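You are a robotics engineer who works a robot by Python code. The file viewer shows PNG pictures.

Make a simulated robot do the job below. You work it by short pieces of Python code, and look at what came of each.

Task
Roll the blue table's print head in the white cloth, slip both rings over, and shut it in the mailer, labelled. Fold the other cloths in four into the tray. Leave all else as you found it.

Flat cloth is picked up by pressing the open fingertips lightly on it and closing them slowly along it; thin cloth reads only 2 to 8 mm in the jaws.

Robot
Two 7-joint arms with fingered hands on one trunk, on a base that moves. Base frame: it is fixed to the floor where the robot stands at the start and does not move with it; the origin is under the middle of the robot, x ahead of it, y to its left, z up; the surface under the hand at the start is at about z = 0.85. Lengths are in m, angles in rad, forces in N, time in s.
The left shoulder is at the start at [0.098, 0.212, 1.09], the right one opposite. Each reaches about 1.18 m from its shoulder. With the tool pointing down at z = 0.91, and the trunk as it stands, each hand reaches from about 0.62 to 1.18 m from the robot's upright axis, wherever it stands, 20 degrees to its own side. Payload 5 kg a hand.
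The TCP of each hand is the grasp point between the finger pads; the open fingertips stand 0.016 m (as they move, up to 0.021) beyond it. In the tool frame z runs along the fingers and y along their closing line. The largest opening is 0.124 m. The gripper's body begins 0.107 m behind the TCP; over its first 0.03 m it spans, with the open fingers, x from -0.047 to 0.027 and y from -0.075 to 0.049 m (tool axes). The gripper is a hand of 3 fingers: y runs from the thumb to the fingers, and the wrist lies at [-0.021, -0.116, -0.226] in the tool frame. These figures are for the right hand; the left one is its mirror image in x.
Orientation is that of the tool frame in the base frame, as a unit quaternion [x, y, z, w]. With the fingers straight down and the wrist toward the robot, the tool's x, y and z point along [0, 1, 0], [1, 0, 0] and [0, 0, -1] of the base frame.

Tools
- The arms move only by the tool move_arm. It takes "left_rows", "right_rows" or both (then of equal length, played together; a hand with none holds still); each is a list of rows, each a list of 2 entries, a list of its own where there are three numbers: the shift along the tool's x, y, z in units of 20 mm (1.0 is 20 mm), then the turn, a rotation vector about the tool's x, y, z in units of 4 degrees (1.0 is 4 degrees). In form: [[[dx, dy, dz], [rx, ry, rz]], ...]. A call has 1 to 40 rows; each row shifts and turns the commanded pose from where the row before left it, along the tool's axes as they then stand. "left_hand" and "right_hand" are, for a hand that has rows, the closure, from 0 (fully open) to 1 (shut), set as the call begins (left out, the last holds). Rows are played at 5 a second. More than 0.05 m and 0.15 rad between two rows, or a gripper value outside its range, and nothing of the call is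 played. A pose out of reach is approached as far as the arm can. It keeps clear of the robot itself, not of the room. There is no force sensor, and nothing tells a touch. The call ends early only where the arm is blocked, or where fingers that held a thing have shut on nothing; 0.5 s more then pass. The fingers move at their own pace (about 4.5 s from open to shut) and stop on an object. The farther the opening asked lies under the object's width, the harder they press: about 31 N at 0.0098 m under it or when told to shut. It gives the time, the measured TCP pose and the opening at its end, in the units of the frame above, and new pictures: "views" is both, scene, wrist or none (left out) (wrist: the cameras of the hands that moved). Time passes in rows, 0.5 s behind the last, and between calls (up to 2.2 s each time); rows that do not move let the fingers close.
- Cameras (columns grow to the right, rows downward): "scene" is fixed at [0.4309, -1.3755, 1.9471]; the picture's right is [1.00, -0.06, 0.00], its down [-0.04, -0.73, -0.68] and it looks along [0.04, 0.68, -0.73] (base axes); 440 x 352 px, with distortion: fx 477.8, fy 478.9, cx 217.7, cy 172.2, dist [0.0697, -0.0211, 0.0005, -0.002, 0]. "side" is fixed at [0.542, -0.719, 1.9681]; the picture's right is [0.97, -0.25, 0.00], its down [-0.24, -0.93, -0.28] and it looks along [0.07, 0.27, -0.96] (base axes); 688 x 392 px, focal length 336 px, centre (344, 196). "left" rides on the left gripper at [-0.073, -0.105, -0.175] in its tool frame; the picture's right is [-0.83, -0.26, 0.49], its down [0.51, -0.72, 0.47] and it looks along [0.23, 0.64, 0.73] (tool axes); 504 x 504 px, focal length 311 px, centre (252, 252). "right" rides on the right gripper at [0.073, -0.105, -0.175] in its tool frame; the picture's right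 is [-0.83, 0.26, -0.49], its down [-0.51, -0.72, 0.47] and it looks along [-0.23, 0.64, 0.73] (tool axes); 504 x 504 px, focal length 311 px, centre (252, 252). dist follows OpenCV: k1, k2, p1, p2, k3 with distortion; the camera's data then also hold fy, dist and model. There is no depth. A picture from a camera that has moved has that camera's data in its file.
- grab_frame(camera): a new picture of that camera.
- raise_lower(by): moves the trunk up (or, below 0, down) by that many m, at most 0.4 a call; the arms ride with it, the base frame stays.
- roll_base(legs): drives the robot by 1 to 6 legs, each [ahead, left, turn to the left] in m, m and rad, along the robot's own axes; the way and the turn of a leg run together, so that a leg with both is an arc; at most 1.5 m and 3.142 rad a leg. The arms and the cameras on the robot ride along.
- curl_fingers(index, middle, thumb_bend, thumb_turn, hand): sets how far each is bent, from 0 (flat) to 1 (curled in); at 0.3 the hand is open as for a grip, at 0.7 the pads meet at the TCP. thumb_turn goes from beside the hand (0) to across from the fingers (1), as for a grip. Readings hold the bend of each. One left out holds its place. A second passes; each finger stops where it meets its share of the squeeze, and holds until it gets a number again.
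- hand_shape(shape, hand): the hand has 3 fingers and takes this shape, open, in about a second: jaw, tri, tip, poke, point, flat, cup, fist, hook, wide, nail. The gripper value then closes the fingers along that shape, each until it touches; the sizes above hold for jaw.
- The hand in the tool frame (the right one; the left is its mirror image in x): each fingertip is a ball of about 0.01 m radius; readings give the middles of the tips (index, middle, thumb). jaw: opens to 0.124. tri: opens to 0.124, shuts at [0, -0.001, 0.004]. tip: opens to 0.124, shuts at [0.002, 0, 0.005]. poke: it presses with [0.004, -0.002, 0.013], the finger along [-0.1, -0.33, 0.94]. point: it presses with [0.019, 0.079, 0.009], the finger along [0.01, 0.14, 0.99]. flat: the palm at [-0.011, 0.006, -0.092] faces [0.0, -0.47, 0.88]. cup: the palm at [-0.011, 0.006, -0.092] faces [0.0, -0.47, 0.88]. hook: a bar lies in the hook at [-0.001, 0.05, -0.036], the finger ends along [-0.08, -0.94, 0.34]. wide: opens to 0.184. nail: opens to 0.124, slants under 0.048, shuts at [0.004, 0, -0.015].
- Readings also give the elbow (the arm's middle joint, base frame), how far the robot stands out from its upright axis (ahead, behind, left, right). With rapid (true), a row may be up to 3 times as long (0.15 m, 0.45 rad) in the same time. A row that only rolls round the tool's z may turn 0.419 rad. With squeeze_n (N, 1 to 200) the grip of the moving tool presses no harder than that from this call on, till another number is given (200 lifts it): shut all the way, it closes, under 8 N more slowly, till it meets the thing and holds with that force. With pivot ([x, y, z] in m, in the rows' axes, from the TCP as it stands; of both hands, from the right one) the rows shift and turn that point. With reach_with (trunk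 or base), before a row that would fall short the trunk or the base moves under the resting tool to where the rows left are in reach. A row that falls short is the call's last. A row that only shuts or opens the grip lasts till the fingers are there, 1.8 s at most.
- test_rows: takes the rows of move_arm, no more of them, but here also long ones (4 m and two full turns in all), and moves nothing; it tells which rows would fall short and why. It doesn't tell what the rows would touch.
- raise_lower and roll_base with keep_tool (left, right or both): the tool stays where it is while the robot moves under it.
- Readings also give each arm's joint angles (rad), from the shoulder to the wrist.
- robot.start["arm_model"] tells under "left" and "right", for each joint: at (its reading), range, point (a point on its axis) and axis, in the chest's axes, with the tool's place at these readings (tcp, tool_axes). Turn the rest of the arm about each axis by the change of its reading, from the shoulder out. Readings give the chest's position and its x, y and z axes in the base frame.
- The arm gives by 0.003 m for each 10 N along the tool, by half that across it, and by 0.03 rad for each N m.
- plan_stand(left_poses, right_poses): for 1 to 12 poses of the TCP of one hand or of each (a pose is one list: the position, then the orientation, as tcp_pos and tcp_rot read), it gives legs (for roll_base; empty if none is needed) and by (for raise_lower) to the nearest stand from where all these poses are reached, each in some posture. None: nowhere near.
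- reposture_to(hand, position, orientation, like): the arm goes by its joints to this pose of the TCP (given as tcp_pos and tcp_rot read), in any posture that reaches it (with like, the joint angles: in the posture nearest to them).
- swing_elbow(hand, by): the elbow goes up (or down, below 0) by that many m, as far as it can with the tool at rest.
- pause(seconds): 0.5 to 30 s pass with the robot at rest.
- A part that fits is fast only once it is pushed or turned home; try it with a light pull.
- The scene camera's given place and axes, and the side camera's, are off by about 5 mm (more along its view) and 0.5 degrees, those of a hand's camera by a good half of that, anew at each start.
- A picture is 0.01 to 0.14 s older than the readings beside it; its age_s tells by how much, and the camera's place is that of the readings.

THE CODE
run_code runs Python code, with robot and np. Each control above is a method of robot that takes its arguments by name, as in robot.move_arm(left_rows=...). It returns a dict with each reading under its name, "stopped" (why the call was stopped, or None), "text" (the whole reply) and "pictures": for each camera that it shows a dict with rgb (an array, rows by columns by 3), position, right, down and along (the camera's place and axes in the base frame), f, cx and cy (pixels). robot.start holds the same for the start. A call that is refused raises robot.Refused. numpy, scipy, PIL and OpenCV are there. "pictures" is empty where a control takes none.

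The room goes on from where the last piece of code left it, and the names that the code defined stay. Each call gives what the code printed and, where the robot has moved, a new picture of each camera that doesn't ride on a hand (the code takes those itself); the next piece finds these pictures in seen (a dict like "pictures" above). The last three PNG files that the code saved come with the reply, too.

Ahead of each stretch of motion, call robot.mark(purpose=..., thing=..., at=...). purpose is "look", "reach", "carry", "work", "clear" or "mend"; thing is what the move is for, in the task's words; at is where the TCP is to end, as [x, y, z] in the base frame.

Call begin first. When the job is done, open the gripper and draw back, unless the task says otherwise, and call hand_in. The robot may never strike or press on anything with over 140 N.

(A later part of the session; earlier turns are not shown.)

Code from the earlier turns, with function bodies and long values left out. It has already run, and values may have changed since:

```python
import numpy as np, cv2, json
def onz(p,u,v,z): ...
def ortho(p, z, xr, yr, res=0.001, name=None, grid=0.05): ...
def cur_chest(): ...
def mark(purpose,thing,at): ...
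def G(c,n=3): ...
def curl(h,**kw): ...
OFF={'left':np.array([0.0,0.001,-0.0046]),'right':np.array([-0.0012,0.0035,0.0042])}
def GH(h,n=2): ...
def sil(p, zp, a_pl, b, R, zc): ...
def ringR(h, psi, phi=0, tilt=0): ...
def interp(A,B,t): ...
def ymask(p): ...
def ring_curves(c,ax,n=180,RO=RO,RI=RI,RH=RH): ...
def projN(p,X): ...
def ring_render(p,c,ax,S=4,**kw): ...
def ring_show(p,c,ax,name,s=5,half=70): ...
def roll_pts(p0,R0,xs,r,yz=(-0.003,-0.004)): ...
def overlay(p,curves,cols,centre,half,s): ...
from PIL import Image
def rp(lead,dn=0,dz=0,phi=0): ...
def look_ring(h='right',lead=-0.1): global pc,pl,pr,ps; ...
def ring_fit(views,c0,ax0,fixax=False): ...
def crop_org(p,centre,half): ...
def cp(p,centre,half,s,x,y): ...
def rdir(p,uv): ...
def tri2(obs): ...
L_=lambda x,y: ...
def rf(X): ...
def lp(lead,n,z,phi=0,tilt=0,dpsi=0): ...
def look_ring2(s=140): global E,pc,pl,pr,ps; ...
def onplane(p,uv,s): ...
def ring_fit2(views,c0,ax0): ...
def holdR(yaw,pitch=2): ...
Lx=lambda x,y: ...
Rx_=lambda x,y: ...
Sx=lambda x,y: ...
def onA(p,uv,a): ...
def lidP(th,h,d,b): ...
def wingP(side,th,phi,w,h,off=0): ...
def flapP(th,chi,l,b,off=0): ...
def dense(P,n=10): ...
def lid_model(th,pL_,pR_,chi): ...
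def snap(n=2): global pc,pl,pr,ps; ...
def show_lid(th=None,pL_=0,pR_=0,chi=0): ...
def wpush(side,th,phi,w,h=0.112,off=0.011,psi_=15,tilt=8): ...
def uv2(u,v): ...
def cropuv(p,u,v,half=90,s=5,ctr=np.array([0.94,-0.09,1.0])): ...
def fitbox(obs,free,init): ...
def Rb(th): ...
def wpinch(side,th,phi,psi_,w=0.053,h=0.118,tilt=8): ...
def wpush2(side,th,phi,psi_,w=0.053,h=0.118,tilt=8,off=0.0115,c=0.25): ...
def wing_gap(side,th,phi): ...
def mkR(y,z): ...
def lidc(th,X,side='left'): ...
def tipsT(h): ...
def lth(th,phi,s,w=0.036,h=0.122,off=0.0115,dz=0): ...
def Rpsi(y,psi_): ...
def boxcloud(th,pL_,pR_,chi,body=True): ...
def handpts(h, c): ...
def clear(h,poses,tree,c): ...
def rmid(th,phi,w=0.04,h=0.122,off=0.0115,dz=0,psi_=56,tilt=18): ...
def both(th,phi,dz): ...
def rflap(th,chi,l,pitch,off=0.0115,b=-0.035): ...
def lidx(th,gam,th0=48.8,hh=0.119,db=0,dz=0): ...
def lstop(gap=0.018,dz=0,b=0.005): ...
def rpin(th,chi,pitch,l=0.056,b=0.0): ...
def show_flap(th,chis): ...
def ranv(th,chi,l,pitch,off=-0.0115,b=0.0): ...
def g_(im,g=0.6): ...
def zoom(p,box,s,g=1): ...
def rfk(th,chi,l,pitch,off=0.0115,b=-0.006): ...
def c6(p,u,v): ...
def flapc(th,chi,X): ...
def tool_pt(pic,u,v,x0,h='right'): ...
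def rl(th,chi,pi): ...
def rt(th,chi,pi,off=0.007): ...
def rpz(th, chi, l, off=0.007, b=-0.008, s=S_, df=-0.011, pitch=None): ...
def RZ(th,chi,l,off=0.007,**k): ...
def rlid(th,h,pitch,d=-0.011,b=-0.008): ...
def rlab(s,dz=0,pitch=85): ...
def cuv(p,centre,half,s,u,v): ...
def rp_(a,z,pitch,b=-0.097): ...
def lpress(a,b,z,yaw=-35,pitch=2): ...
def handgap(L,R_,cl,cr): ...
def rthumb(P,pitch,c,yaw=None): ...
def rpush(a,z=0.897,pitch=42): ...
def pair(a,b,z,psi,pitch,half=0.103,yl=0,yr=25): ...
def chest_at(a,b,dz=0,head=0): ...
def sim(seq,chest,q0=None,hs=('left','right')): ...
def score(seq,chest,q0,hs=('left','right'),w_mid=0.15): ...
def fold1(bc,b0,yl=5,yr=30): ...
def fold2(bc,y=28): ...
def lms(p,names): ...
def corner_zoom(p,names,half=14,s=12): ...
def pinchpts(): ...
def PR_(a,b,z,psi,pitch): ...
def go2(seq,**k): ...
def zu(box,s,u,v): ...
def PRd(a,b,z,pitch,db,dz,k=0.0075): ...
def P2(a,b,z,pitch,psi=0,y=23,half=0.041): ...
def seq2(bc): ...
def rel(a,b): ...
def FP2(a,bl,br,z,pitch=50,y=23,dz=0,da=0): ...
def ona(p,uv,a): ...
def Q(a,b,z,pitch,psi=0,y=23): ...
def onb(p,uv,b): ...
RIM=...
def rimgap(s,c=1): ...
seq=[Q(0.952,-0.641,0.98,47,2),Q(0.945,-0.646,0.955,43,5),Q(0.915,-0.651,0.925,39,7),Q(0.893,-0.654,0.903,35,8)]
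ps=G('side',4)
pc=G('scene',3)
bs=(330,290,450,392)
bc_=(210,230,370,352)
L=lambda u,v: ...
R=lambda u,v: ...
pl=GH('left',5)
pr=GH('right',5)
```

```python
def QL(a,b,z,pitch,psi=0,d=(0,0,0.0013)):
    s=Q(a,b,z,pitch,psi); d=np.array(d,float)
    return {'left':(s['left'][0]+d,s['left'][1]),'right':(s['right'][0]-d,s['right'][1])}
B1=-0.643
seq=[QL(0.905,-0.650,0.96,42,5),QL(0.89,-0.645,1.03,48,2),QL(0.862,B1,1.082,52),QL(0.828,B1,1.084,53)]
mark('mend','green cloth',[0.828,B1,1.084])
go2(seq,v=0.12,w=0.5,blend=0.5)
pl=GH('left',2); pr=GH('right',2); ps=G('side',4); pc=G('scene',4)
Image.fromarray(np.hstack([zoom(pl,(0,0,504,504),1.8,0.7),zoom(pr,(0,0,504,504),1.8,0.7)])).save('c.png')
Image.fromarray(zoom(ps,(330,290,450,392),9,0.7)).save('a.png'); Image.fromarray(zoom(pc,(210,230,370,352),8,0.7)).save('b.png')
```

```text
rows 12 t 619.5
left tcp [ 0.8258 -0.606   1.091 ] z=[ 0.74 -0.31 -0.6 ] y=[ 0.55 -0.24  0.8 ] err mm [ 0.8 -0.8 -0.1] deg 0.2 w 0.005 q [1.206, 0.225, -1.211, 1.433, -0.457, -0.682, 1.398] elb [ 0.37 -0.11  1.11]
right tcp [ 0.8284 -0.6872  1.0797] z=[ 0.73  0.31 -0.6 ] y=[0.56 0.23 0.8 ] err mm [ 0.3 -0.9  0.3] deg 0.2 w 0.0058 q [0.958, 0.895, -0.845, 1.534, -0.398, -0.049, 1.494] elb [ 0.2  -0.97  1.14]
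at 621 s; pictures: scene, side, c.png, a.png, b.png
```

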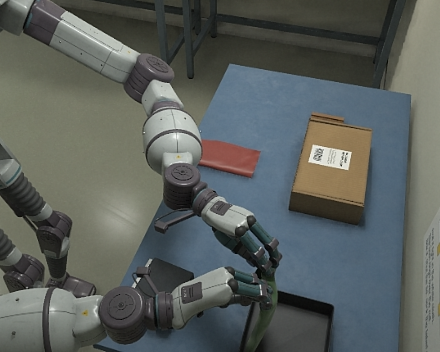

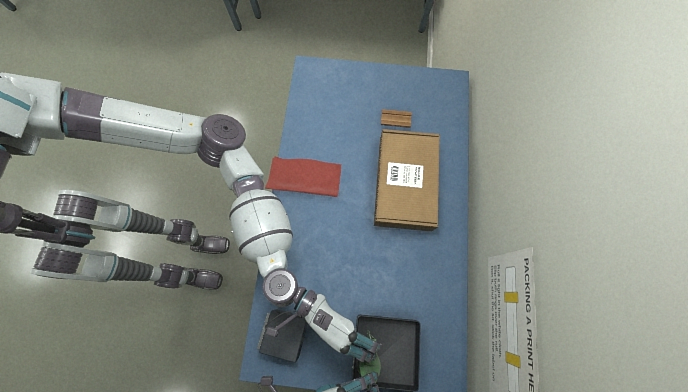

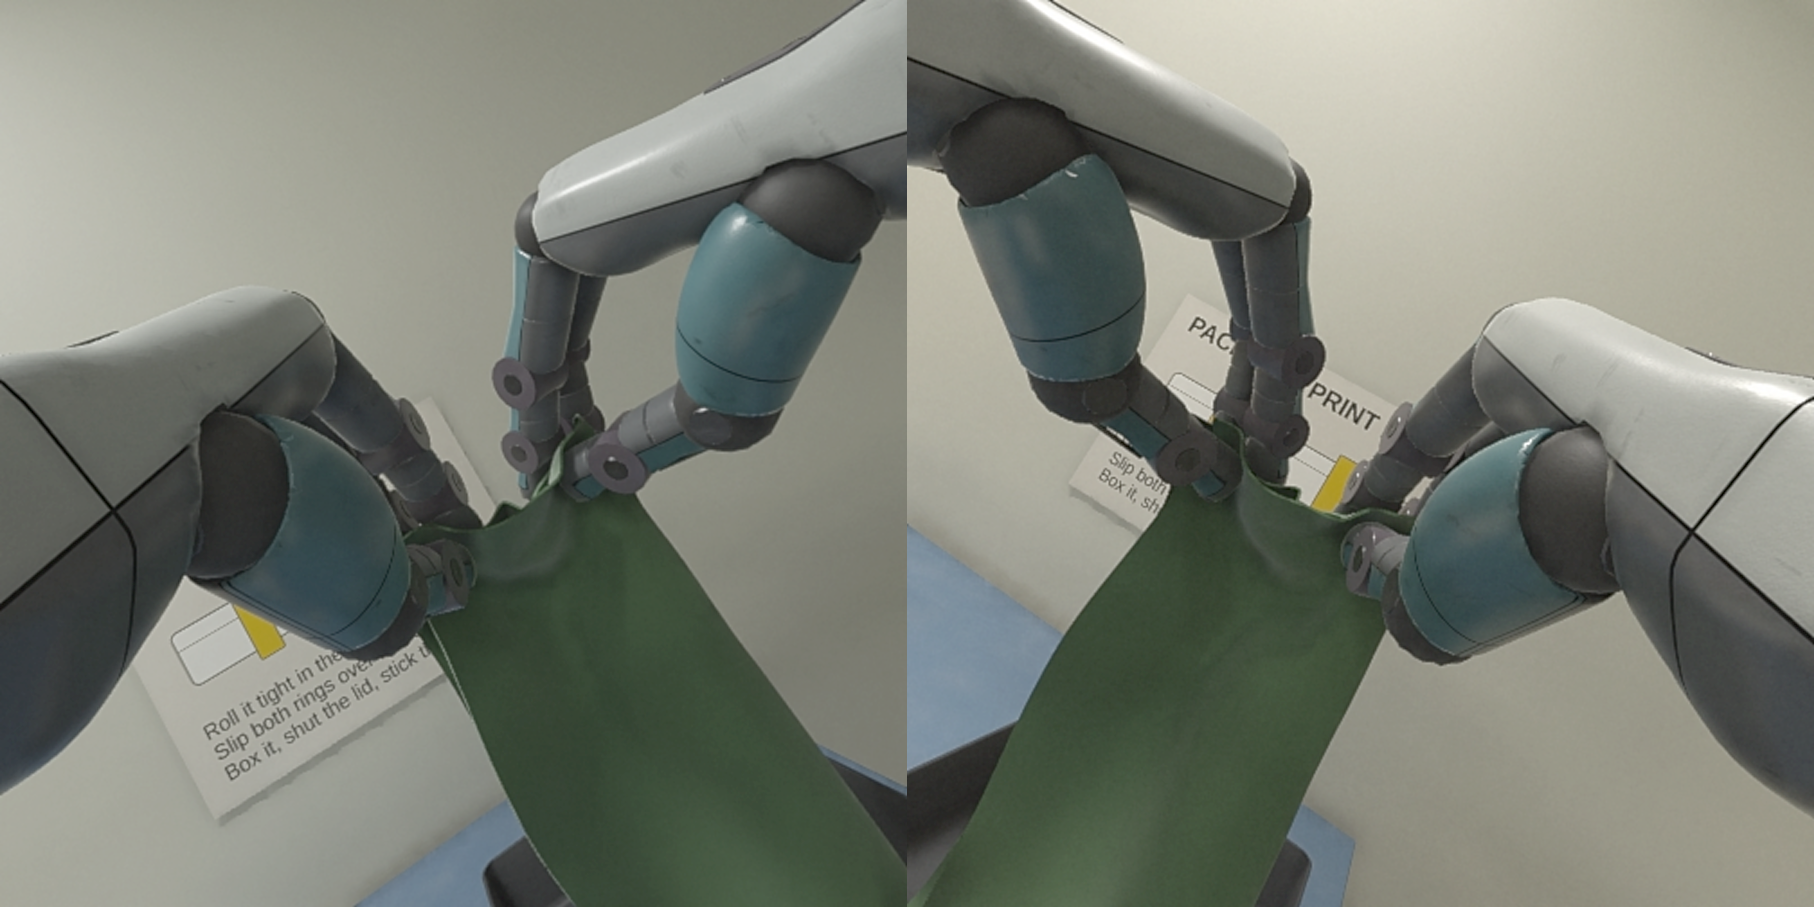

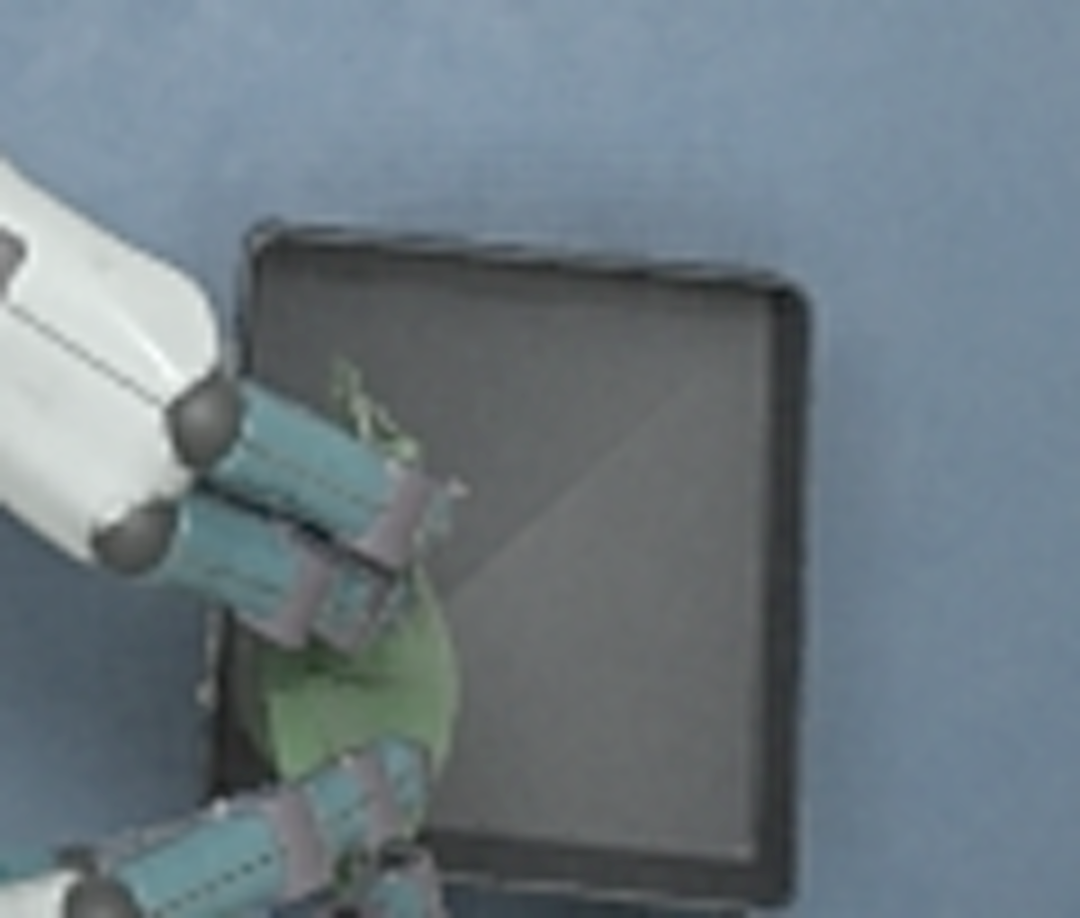

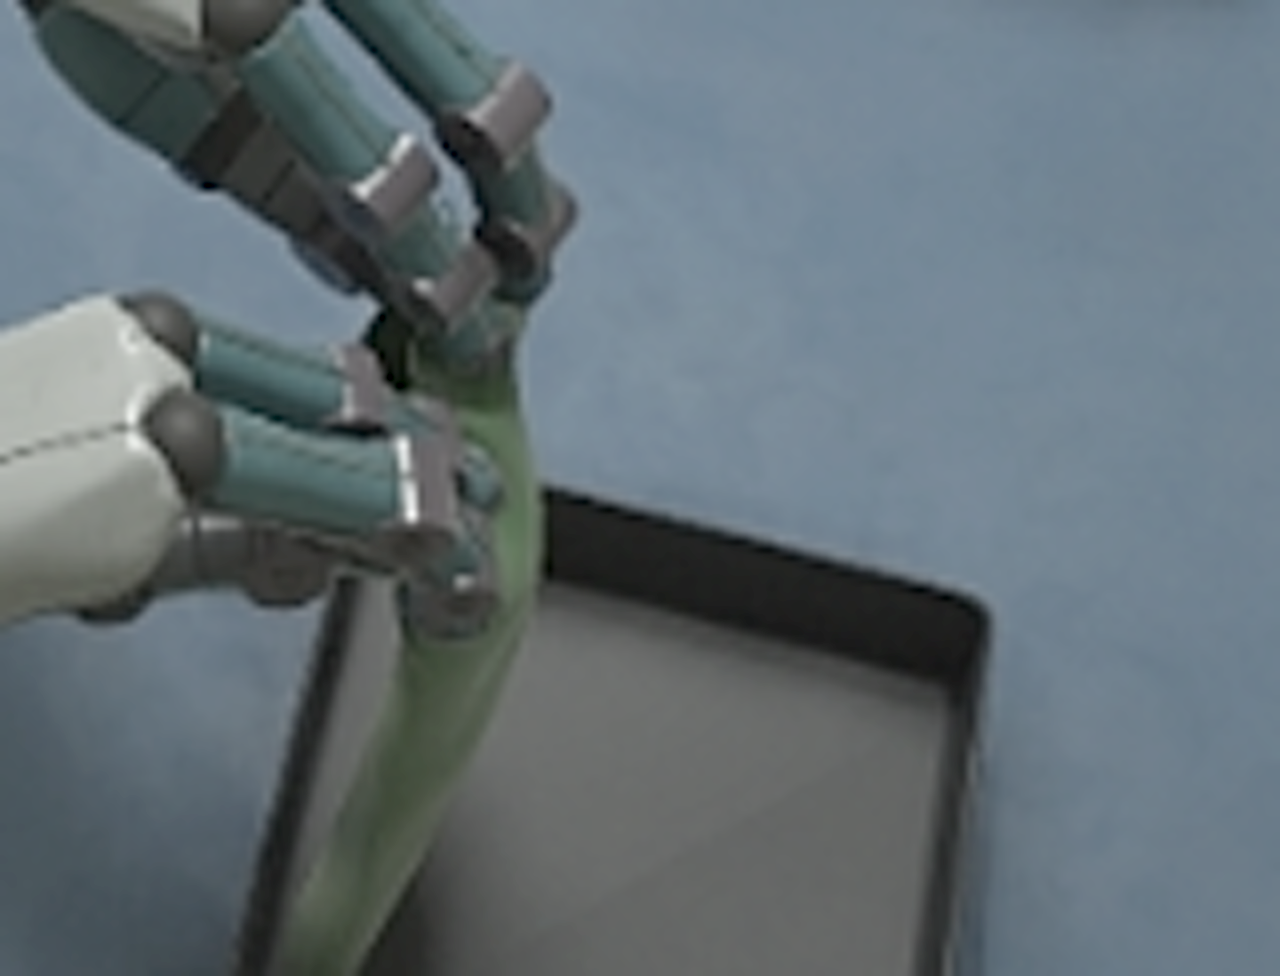

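```python
print(onz(ps,*zu((330,290,450,392),9,340,360),0.862).round(4), onb(pc,zu((210,230,370,352),8,310,975),-0.70).round(4))
seq=[QL(0.833,B1,1.067,53),QL(0.851,B1,1.045,52),QL(0.893,B1,1.005,50),QL(0.928,B1,0.968,47)]
mark('work','green cloth',[0.928,B1,0.968])
go2(seq,v=0.06,w=0.5,blend=0.5)
pl=GH('left',2); pr=GH('right',2); ps=G('side',4); pc=G('scene',4)
Image.fromarray(np.hstack([zoom(pl,(0,0,504,504),1.8,0.7),zoom(pr,(0,0,504,504),1.8,0.7)])).save('c.png')
Image.fromarray(ortho(ps,0.856,(0.78,1.02),(-0.76,-0.52),0.00025,None,0.02)).save('a.png'); Image.fromarray(zoom(pc,(210,230,370,352),8,0.7)).save('b.png')
```

```text
[ 0.8386 -0.5868  0.862 ] [ 0.8241 -0.7     0.8748]
rows 16 t 624.3
left tcp [ 0.9259 -0.6065  0.9756] z=[ 0.68 -0.29 -0.68] y=[ 0.62 -0.27  0.74] err mm [ 0.6 -1.1  0.2] deg 0.4 w 0.005 q [1.204, 0.026, -1.145, 0.873, -0.661, -0.353, 1.578] elb [ 0.37 -0.21  1.11]
right tcp [ 0.9287 -0.6872  0.9645] z=[ 0.68  0.28 -0.68] y=[0.62 0.27 0.73] err mm [ 0.3 -0.9  0.8] deg 0.3 w 0.0058 q [1.066, 0.623, -0.885, 1.014, -0.445, 0.18, 1.405] elb [ 0.28 -0.87  1.11]
at 624 s; pictures: scene, side, c.png, a.png, b.png
```

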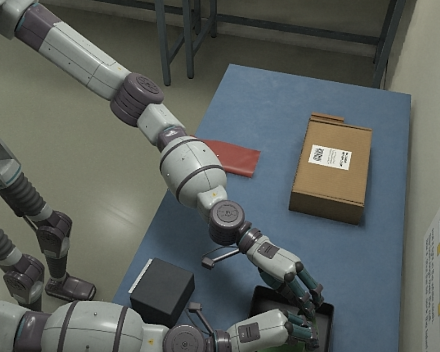

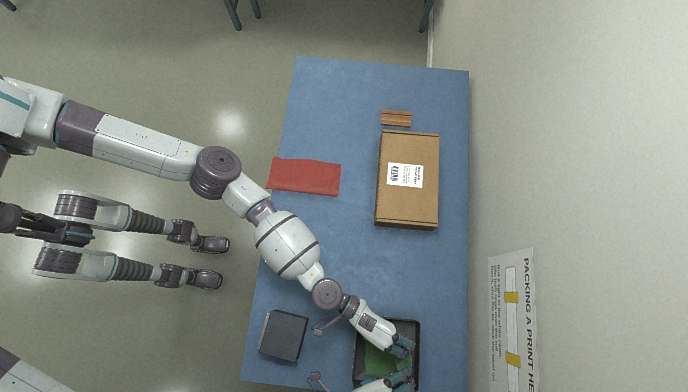

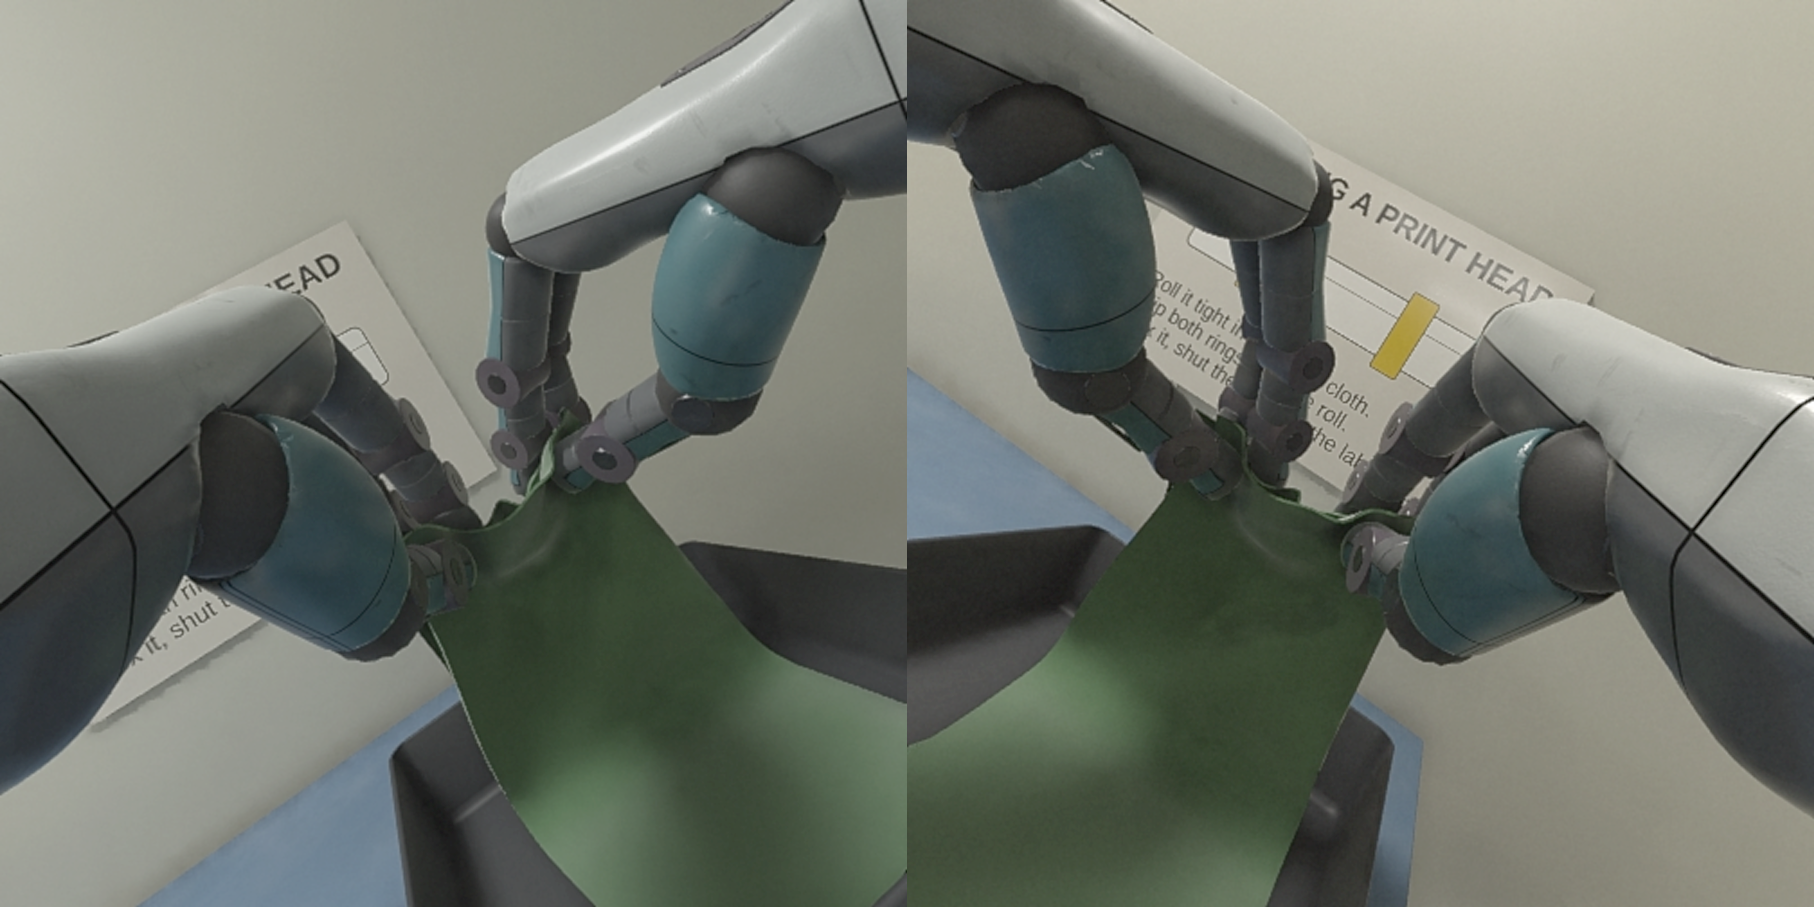

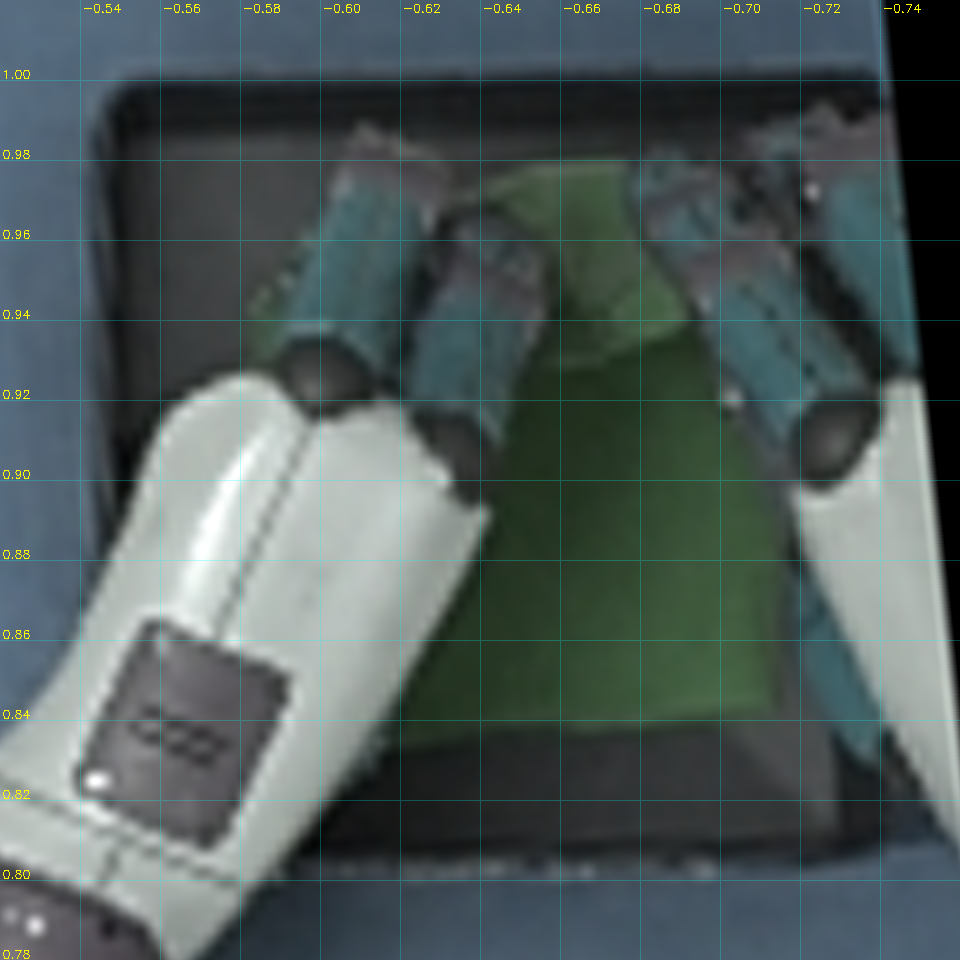

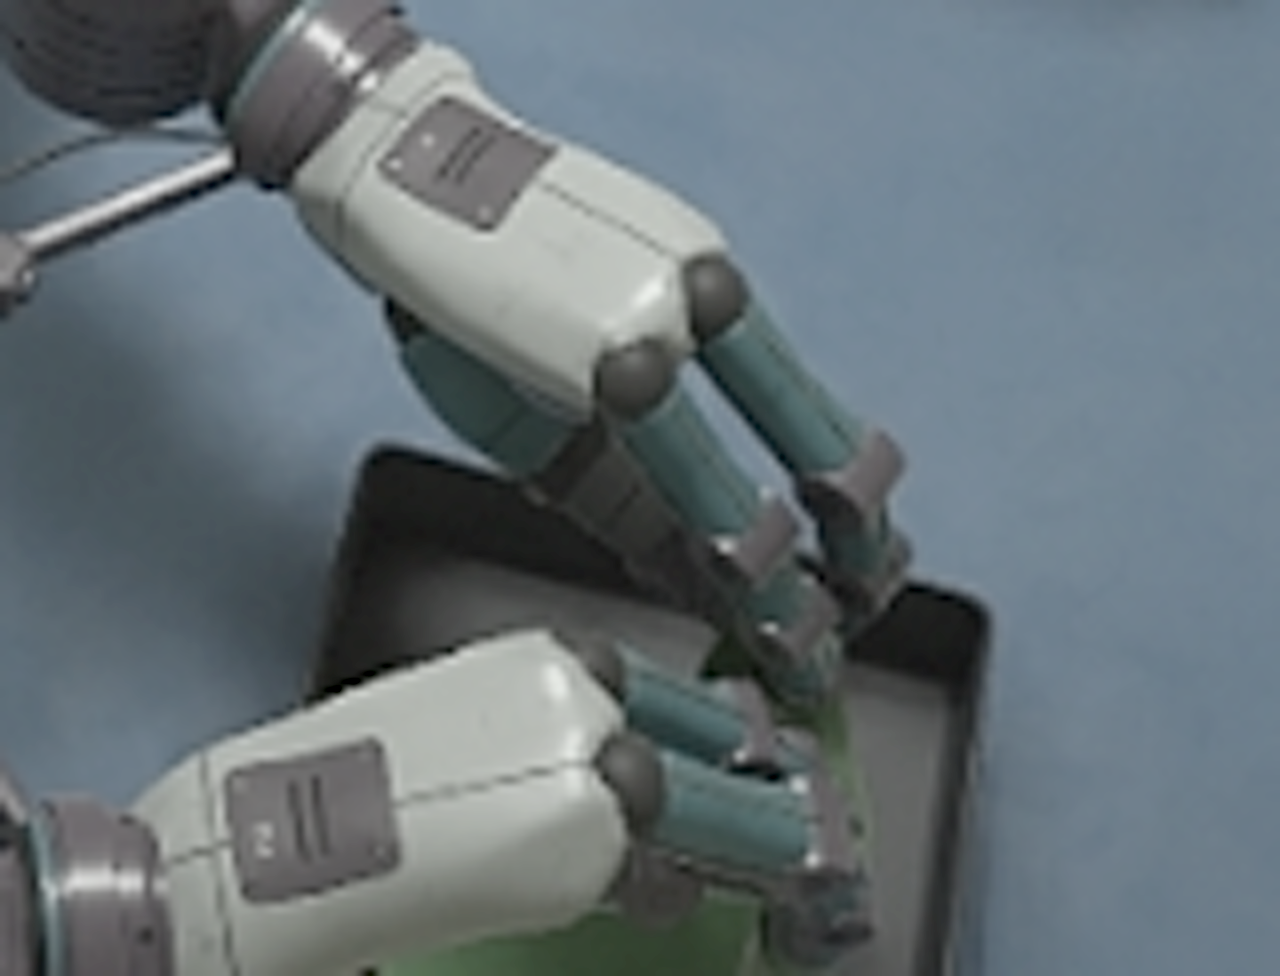

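```python
seq=[QL(0.942,-0.644,0.948,44,1),QL(0.933,-0.645,0.928,41,2,(0,0,0.001)),QL(0.903,-0.647,0.914,38,3,(0,0,0.001)),QL(0.878,-0.648,0.906,35,3,(0,0,0.001))]
print([rimgap(s) for s in seq])
mark('work','green cloth',[0.878,-0.648,0.906])
go2(seq,v=0.055,w=0.4,blend=0.5)
pl=GH('left',3); pr=GH('right',3); ps=G('side',4); pc=G('scene',4)
Image.fromarray(np.hstack([zoom(pl,(190,190,430,450),3.8,0.6),zoom(pr,(60,190,300,450),3.8,0.6)])).save('c.png')
Image.fromarray(ortho(ps,0.866,(0.78,1.02),(-0.76,-0.52),0.00025,None,0.02)).save('a.png'); Image.fromarray(zoom(pc,(210,230,370,352),8,0.7)).save('b.png')
```

```text
[[55, 47], [42, 31], [32, 20], [15, 16]]
rows 13 t 627.5
left tcp [ 0.8743 -0.6113  0.9137] z=[ 0.54 -0.2  -0.82] y=[ 0.77 -0.28  0.57] err mm [ 0.4 -0.5  0. ] deg 0.1 w 0.005 q [1.232, 0.065, -1.323, 0.99, -0.195, -0.564, 1.323] elb [ 0.38 -0.19  1.11]
right tcp [ 0.8812 -0.692   0.9027] z=[ 0.51  0.25 -0.82] y=[0.74 0.36 0.57] err mm [ 0.2 -0.9  0.1] deg 0.2 w 0.0058 q [1.216, 0.744, -1.302, 1.082, -0.436, 0.129, 1.656] elb [ 0.28 -0.91  1.16]
at 628 s; pictures: scene, side, c.png, a.png, b.png
```

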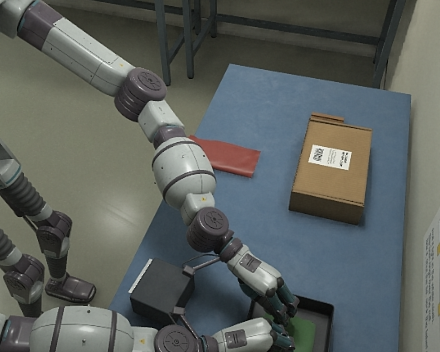

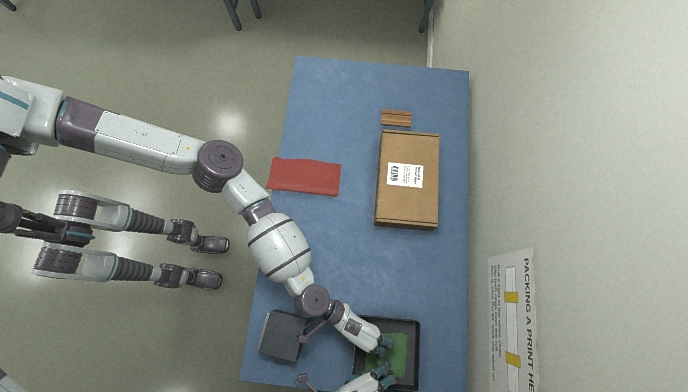

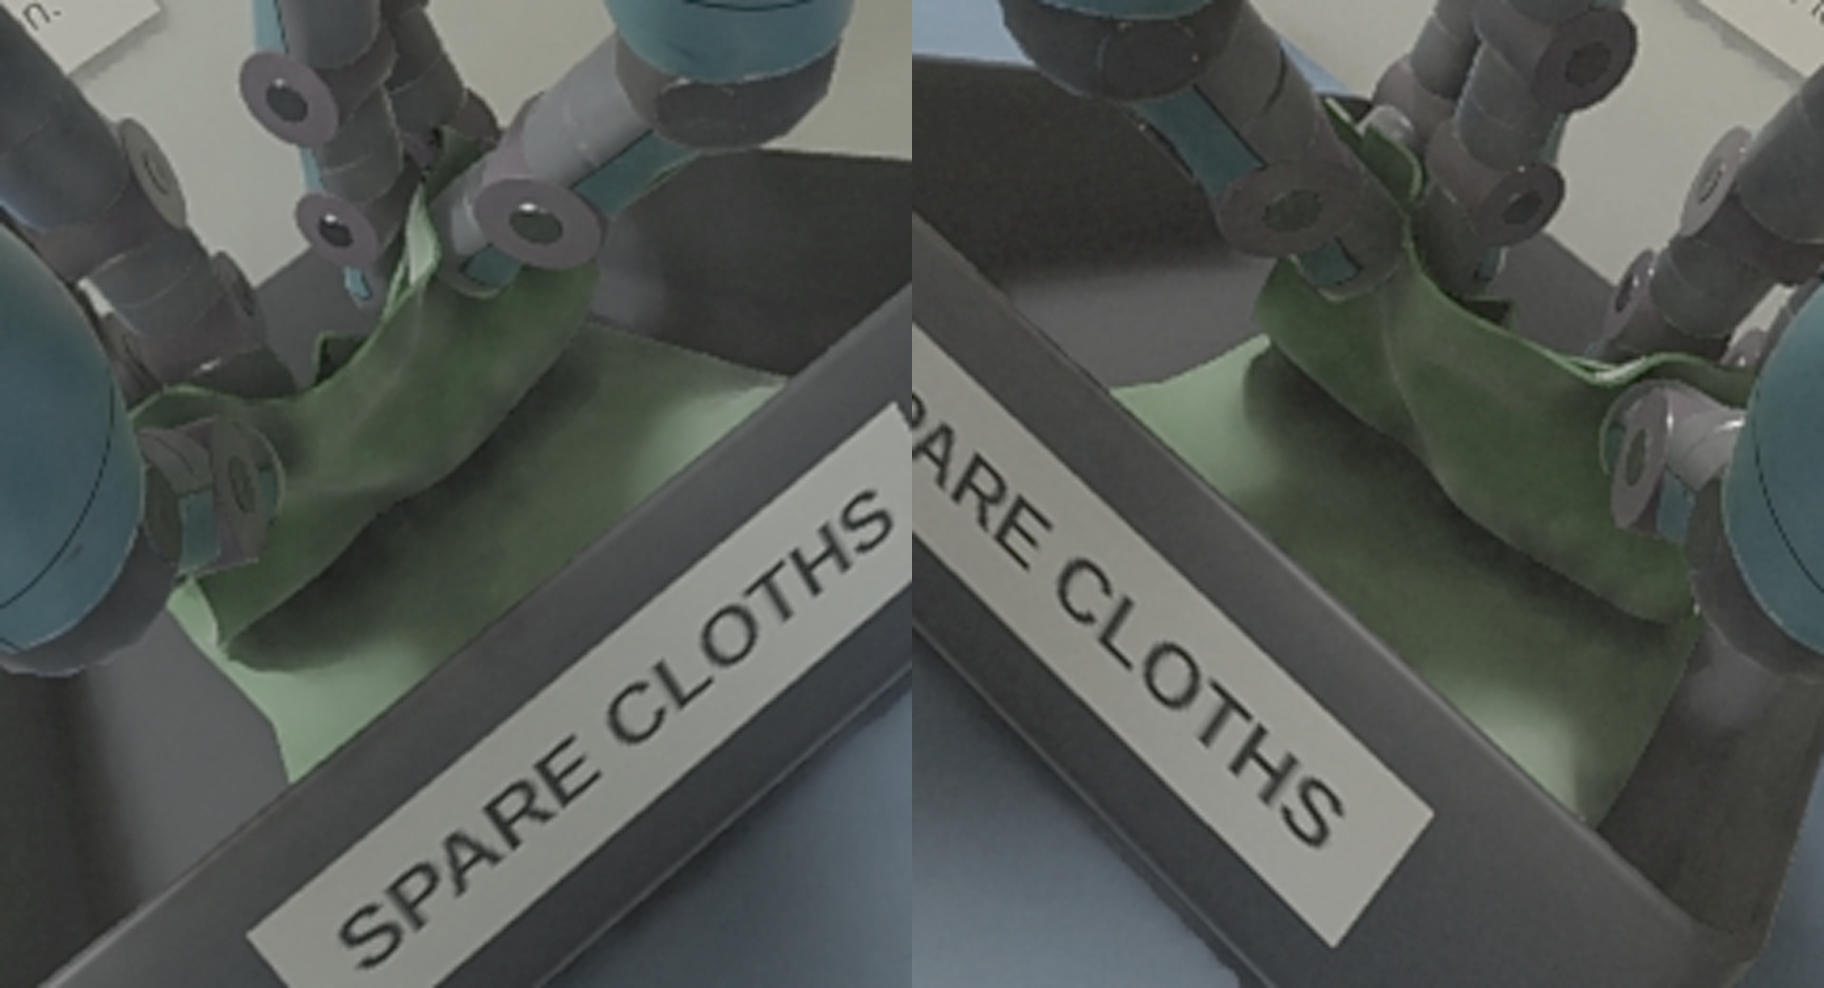

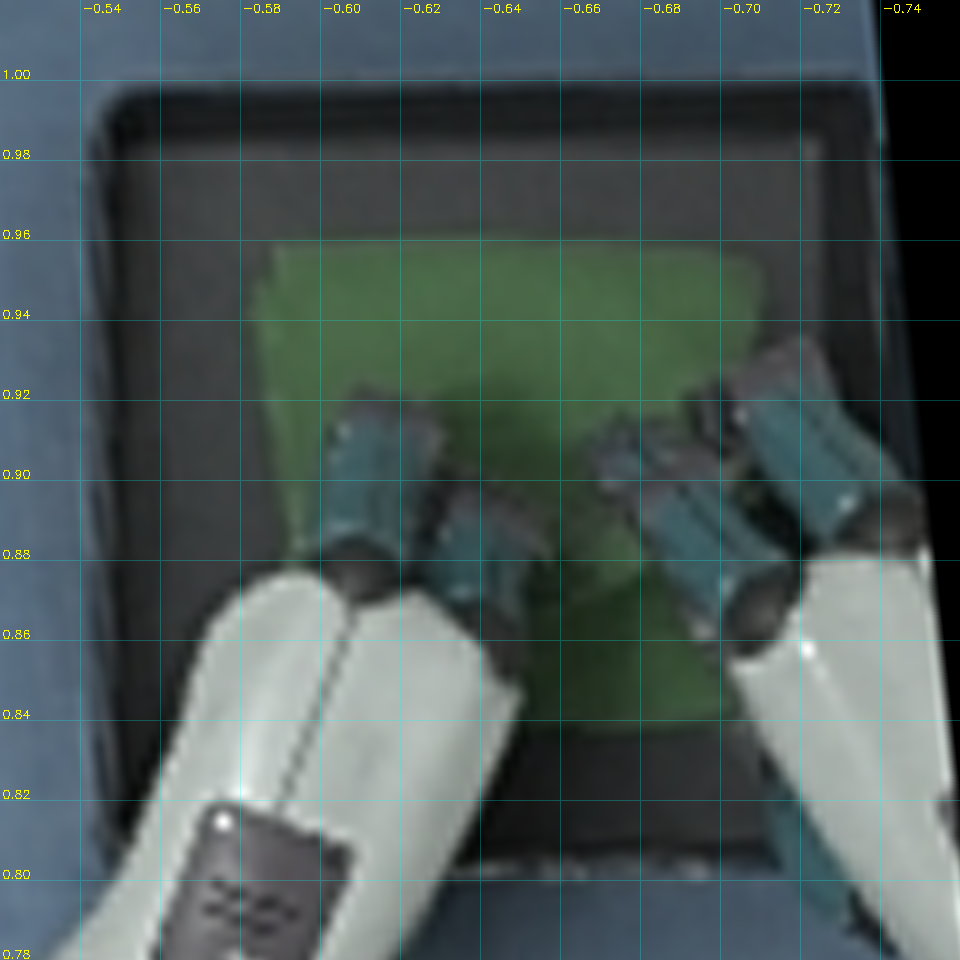

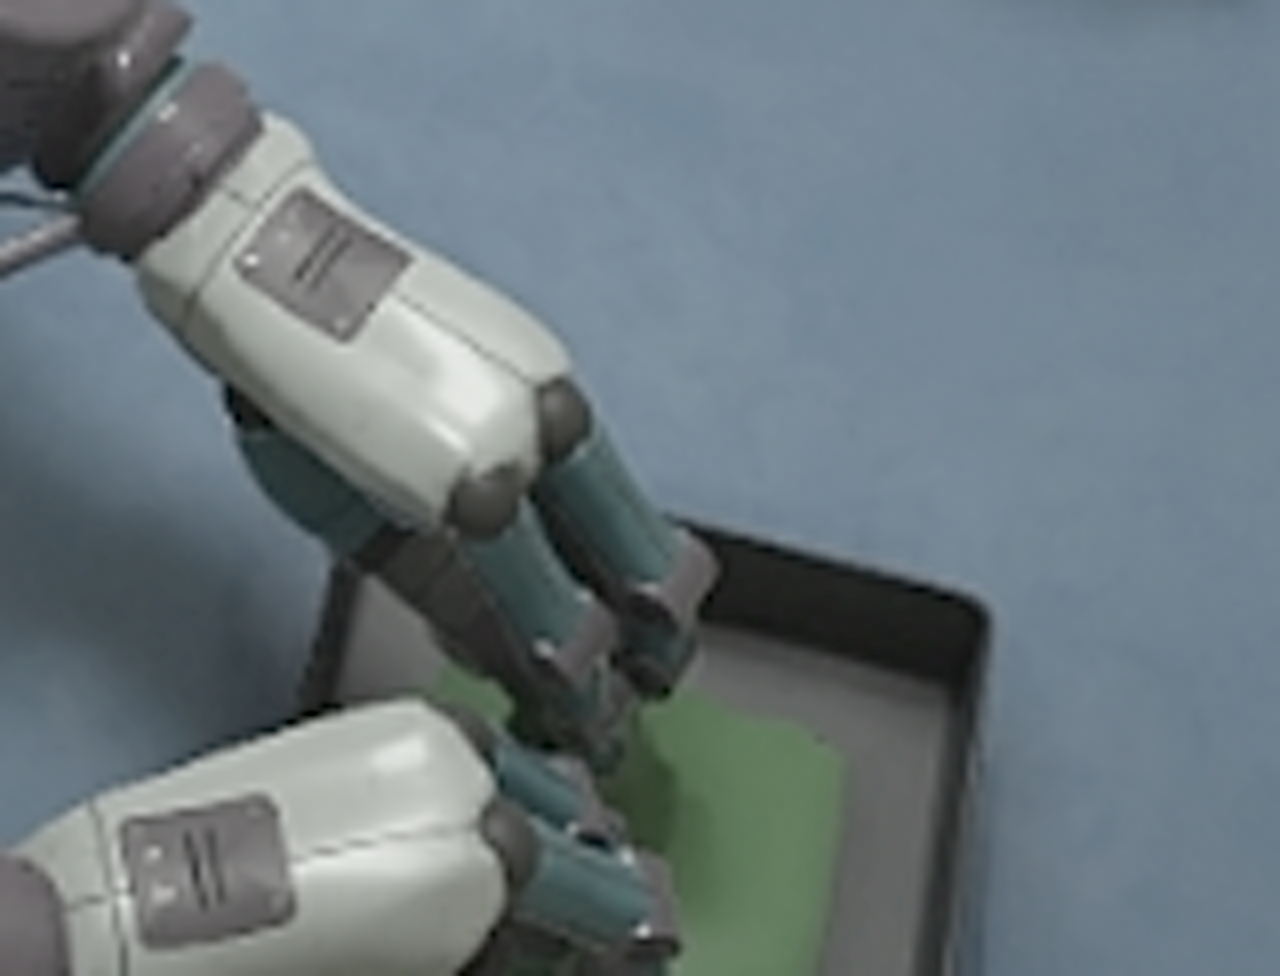

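```python
s=QL(0.859,-0.647,0.907,35,4,(0,0,0.001)); print(rimgap(s))
go2([s],v=0.04)
mark('clear','green cloth',[0.83,-0.648,0.93])
for h in('left','right'): curl(h,index=0.4,middle=0.4,thumb_bend=0.71)
pl=GH('left',3); pr=GH('right',3); ps=G('side',4); pc=G('scene',4)
Image.fromarray(np.hstack([zoom(pl,(190,190,430,450),3.8,0.6),zoom(pr,(60,190,300,450),3.8,0.6)])).save('c.png')
Image.fromarray(ortho(ps,0.866,(0.78,1.02),(-0.76,-0.52),0.00025,None,0.02)).save('a.png'); Image.fromarray(zoom(pc,(210,230,370,352),8,0.7)).save('b.png')
```

```text
[12, 12]
rows 4 t 628.9
left tcp [ 0.855  -0.6105  0.9148] z=[ 0.54 -0.19 -0.82] y=[ 0.77 -0.27  0.57] err mm [ 0.8 -0.6  0.1] deg 0.2 w 0.005 q [1.216, 0.094, -1.332, 1.075, -0.211, -0.635, 1.34] elb [ 0.37 -0.18  1.11]
right tcp [ 0.8625 -0.6915  0.9034] z=[ 0.51  0.26 -0.82] y=[0.73 0.37 0.57] err mm [-0.1 -1.4 -0.2] deg 0.3 w 0.0058 q [1.201, 0.785, -1.304, 1.154, -0.433, 0.106, 1.655] elb [ 0.27 -0.93  1.16]
left curl None [0.43, 0.46, 0.71, 1.0] [[-0.0071, 0.0497, 0.0061], [0.0149, 0.0466, 0.0058], [-0.0004, -0.0089, 0.0032]] 0.0446
right curl None [0.41, 0.45, 0.71, 1.0] [[0.0086, 0.0551, 0.0059], [-0.0149, 0.0471, 0.0052], [0.0004, -0.0082, 0.0029]] 0.0486
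at 632 s; pictures: scene, side, c.png, a.png, b.png
```

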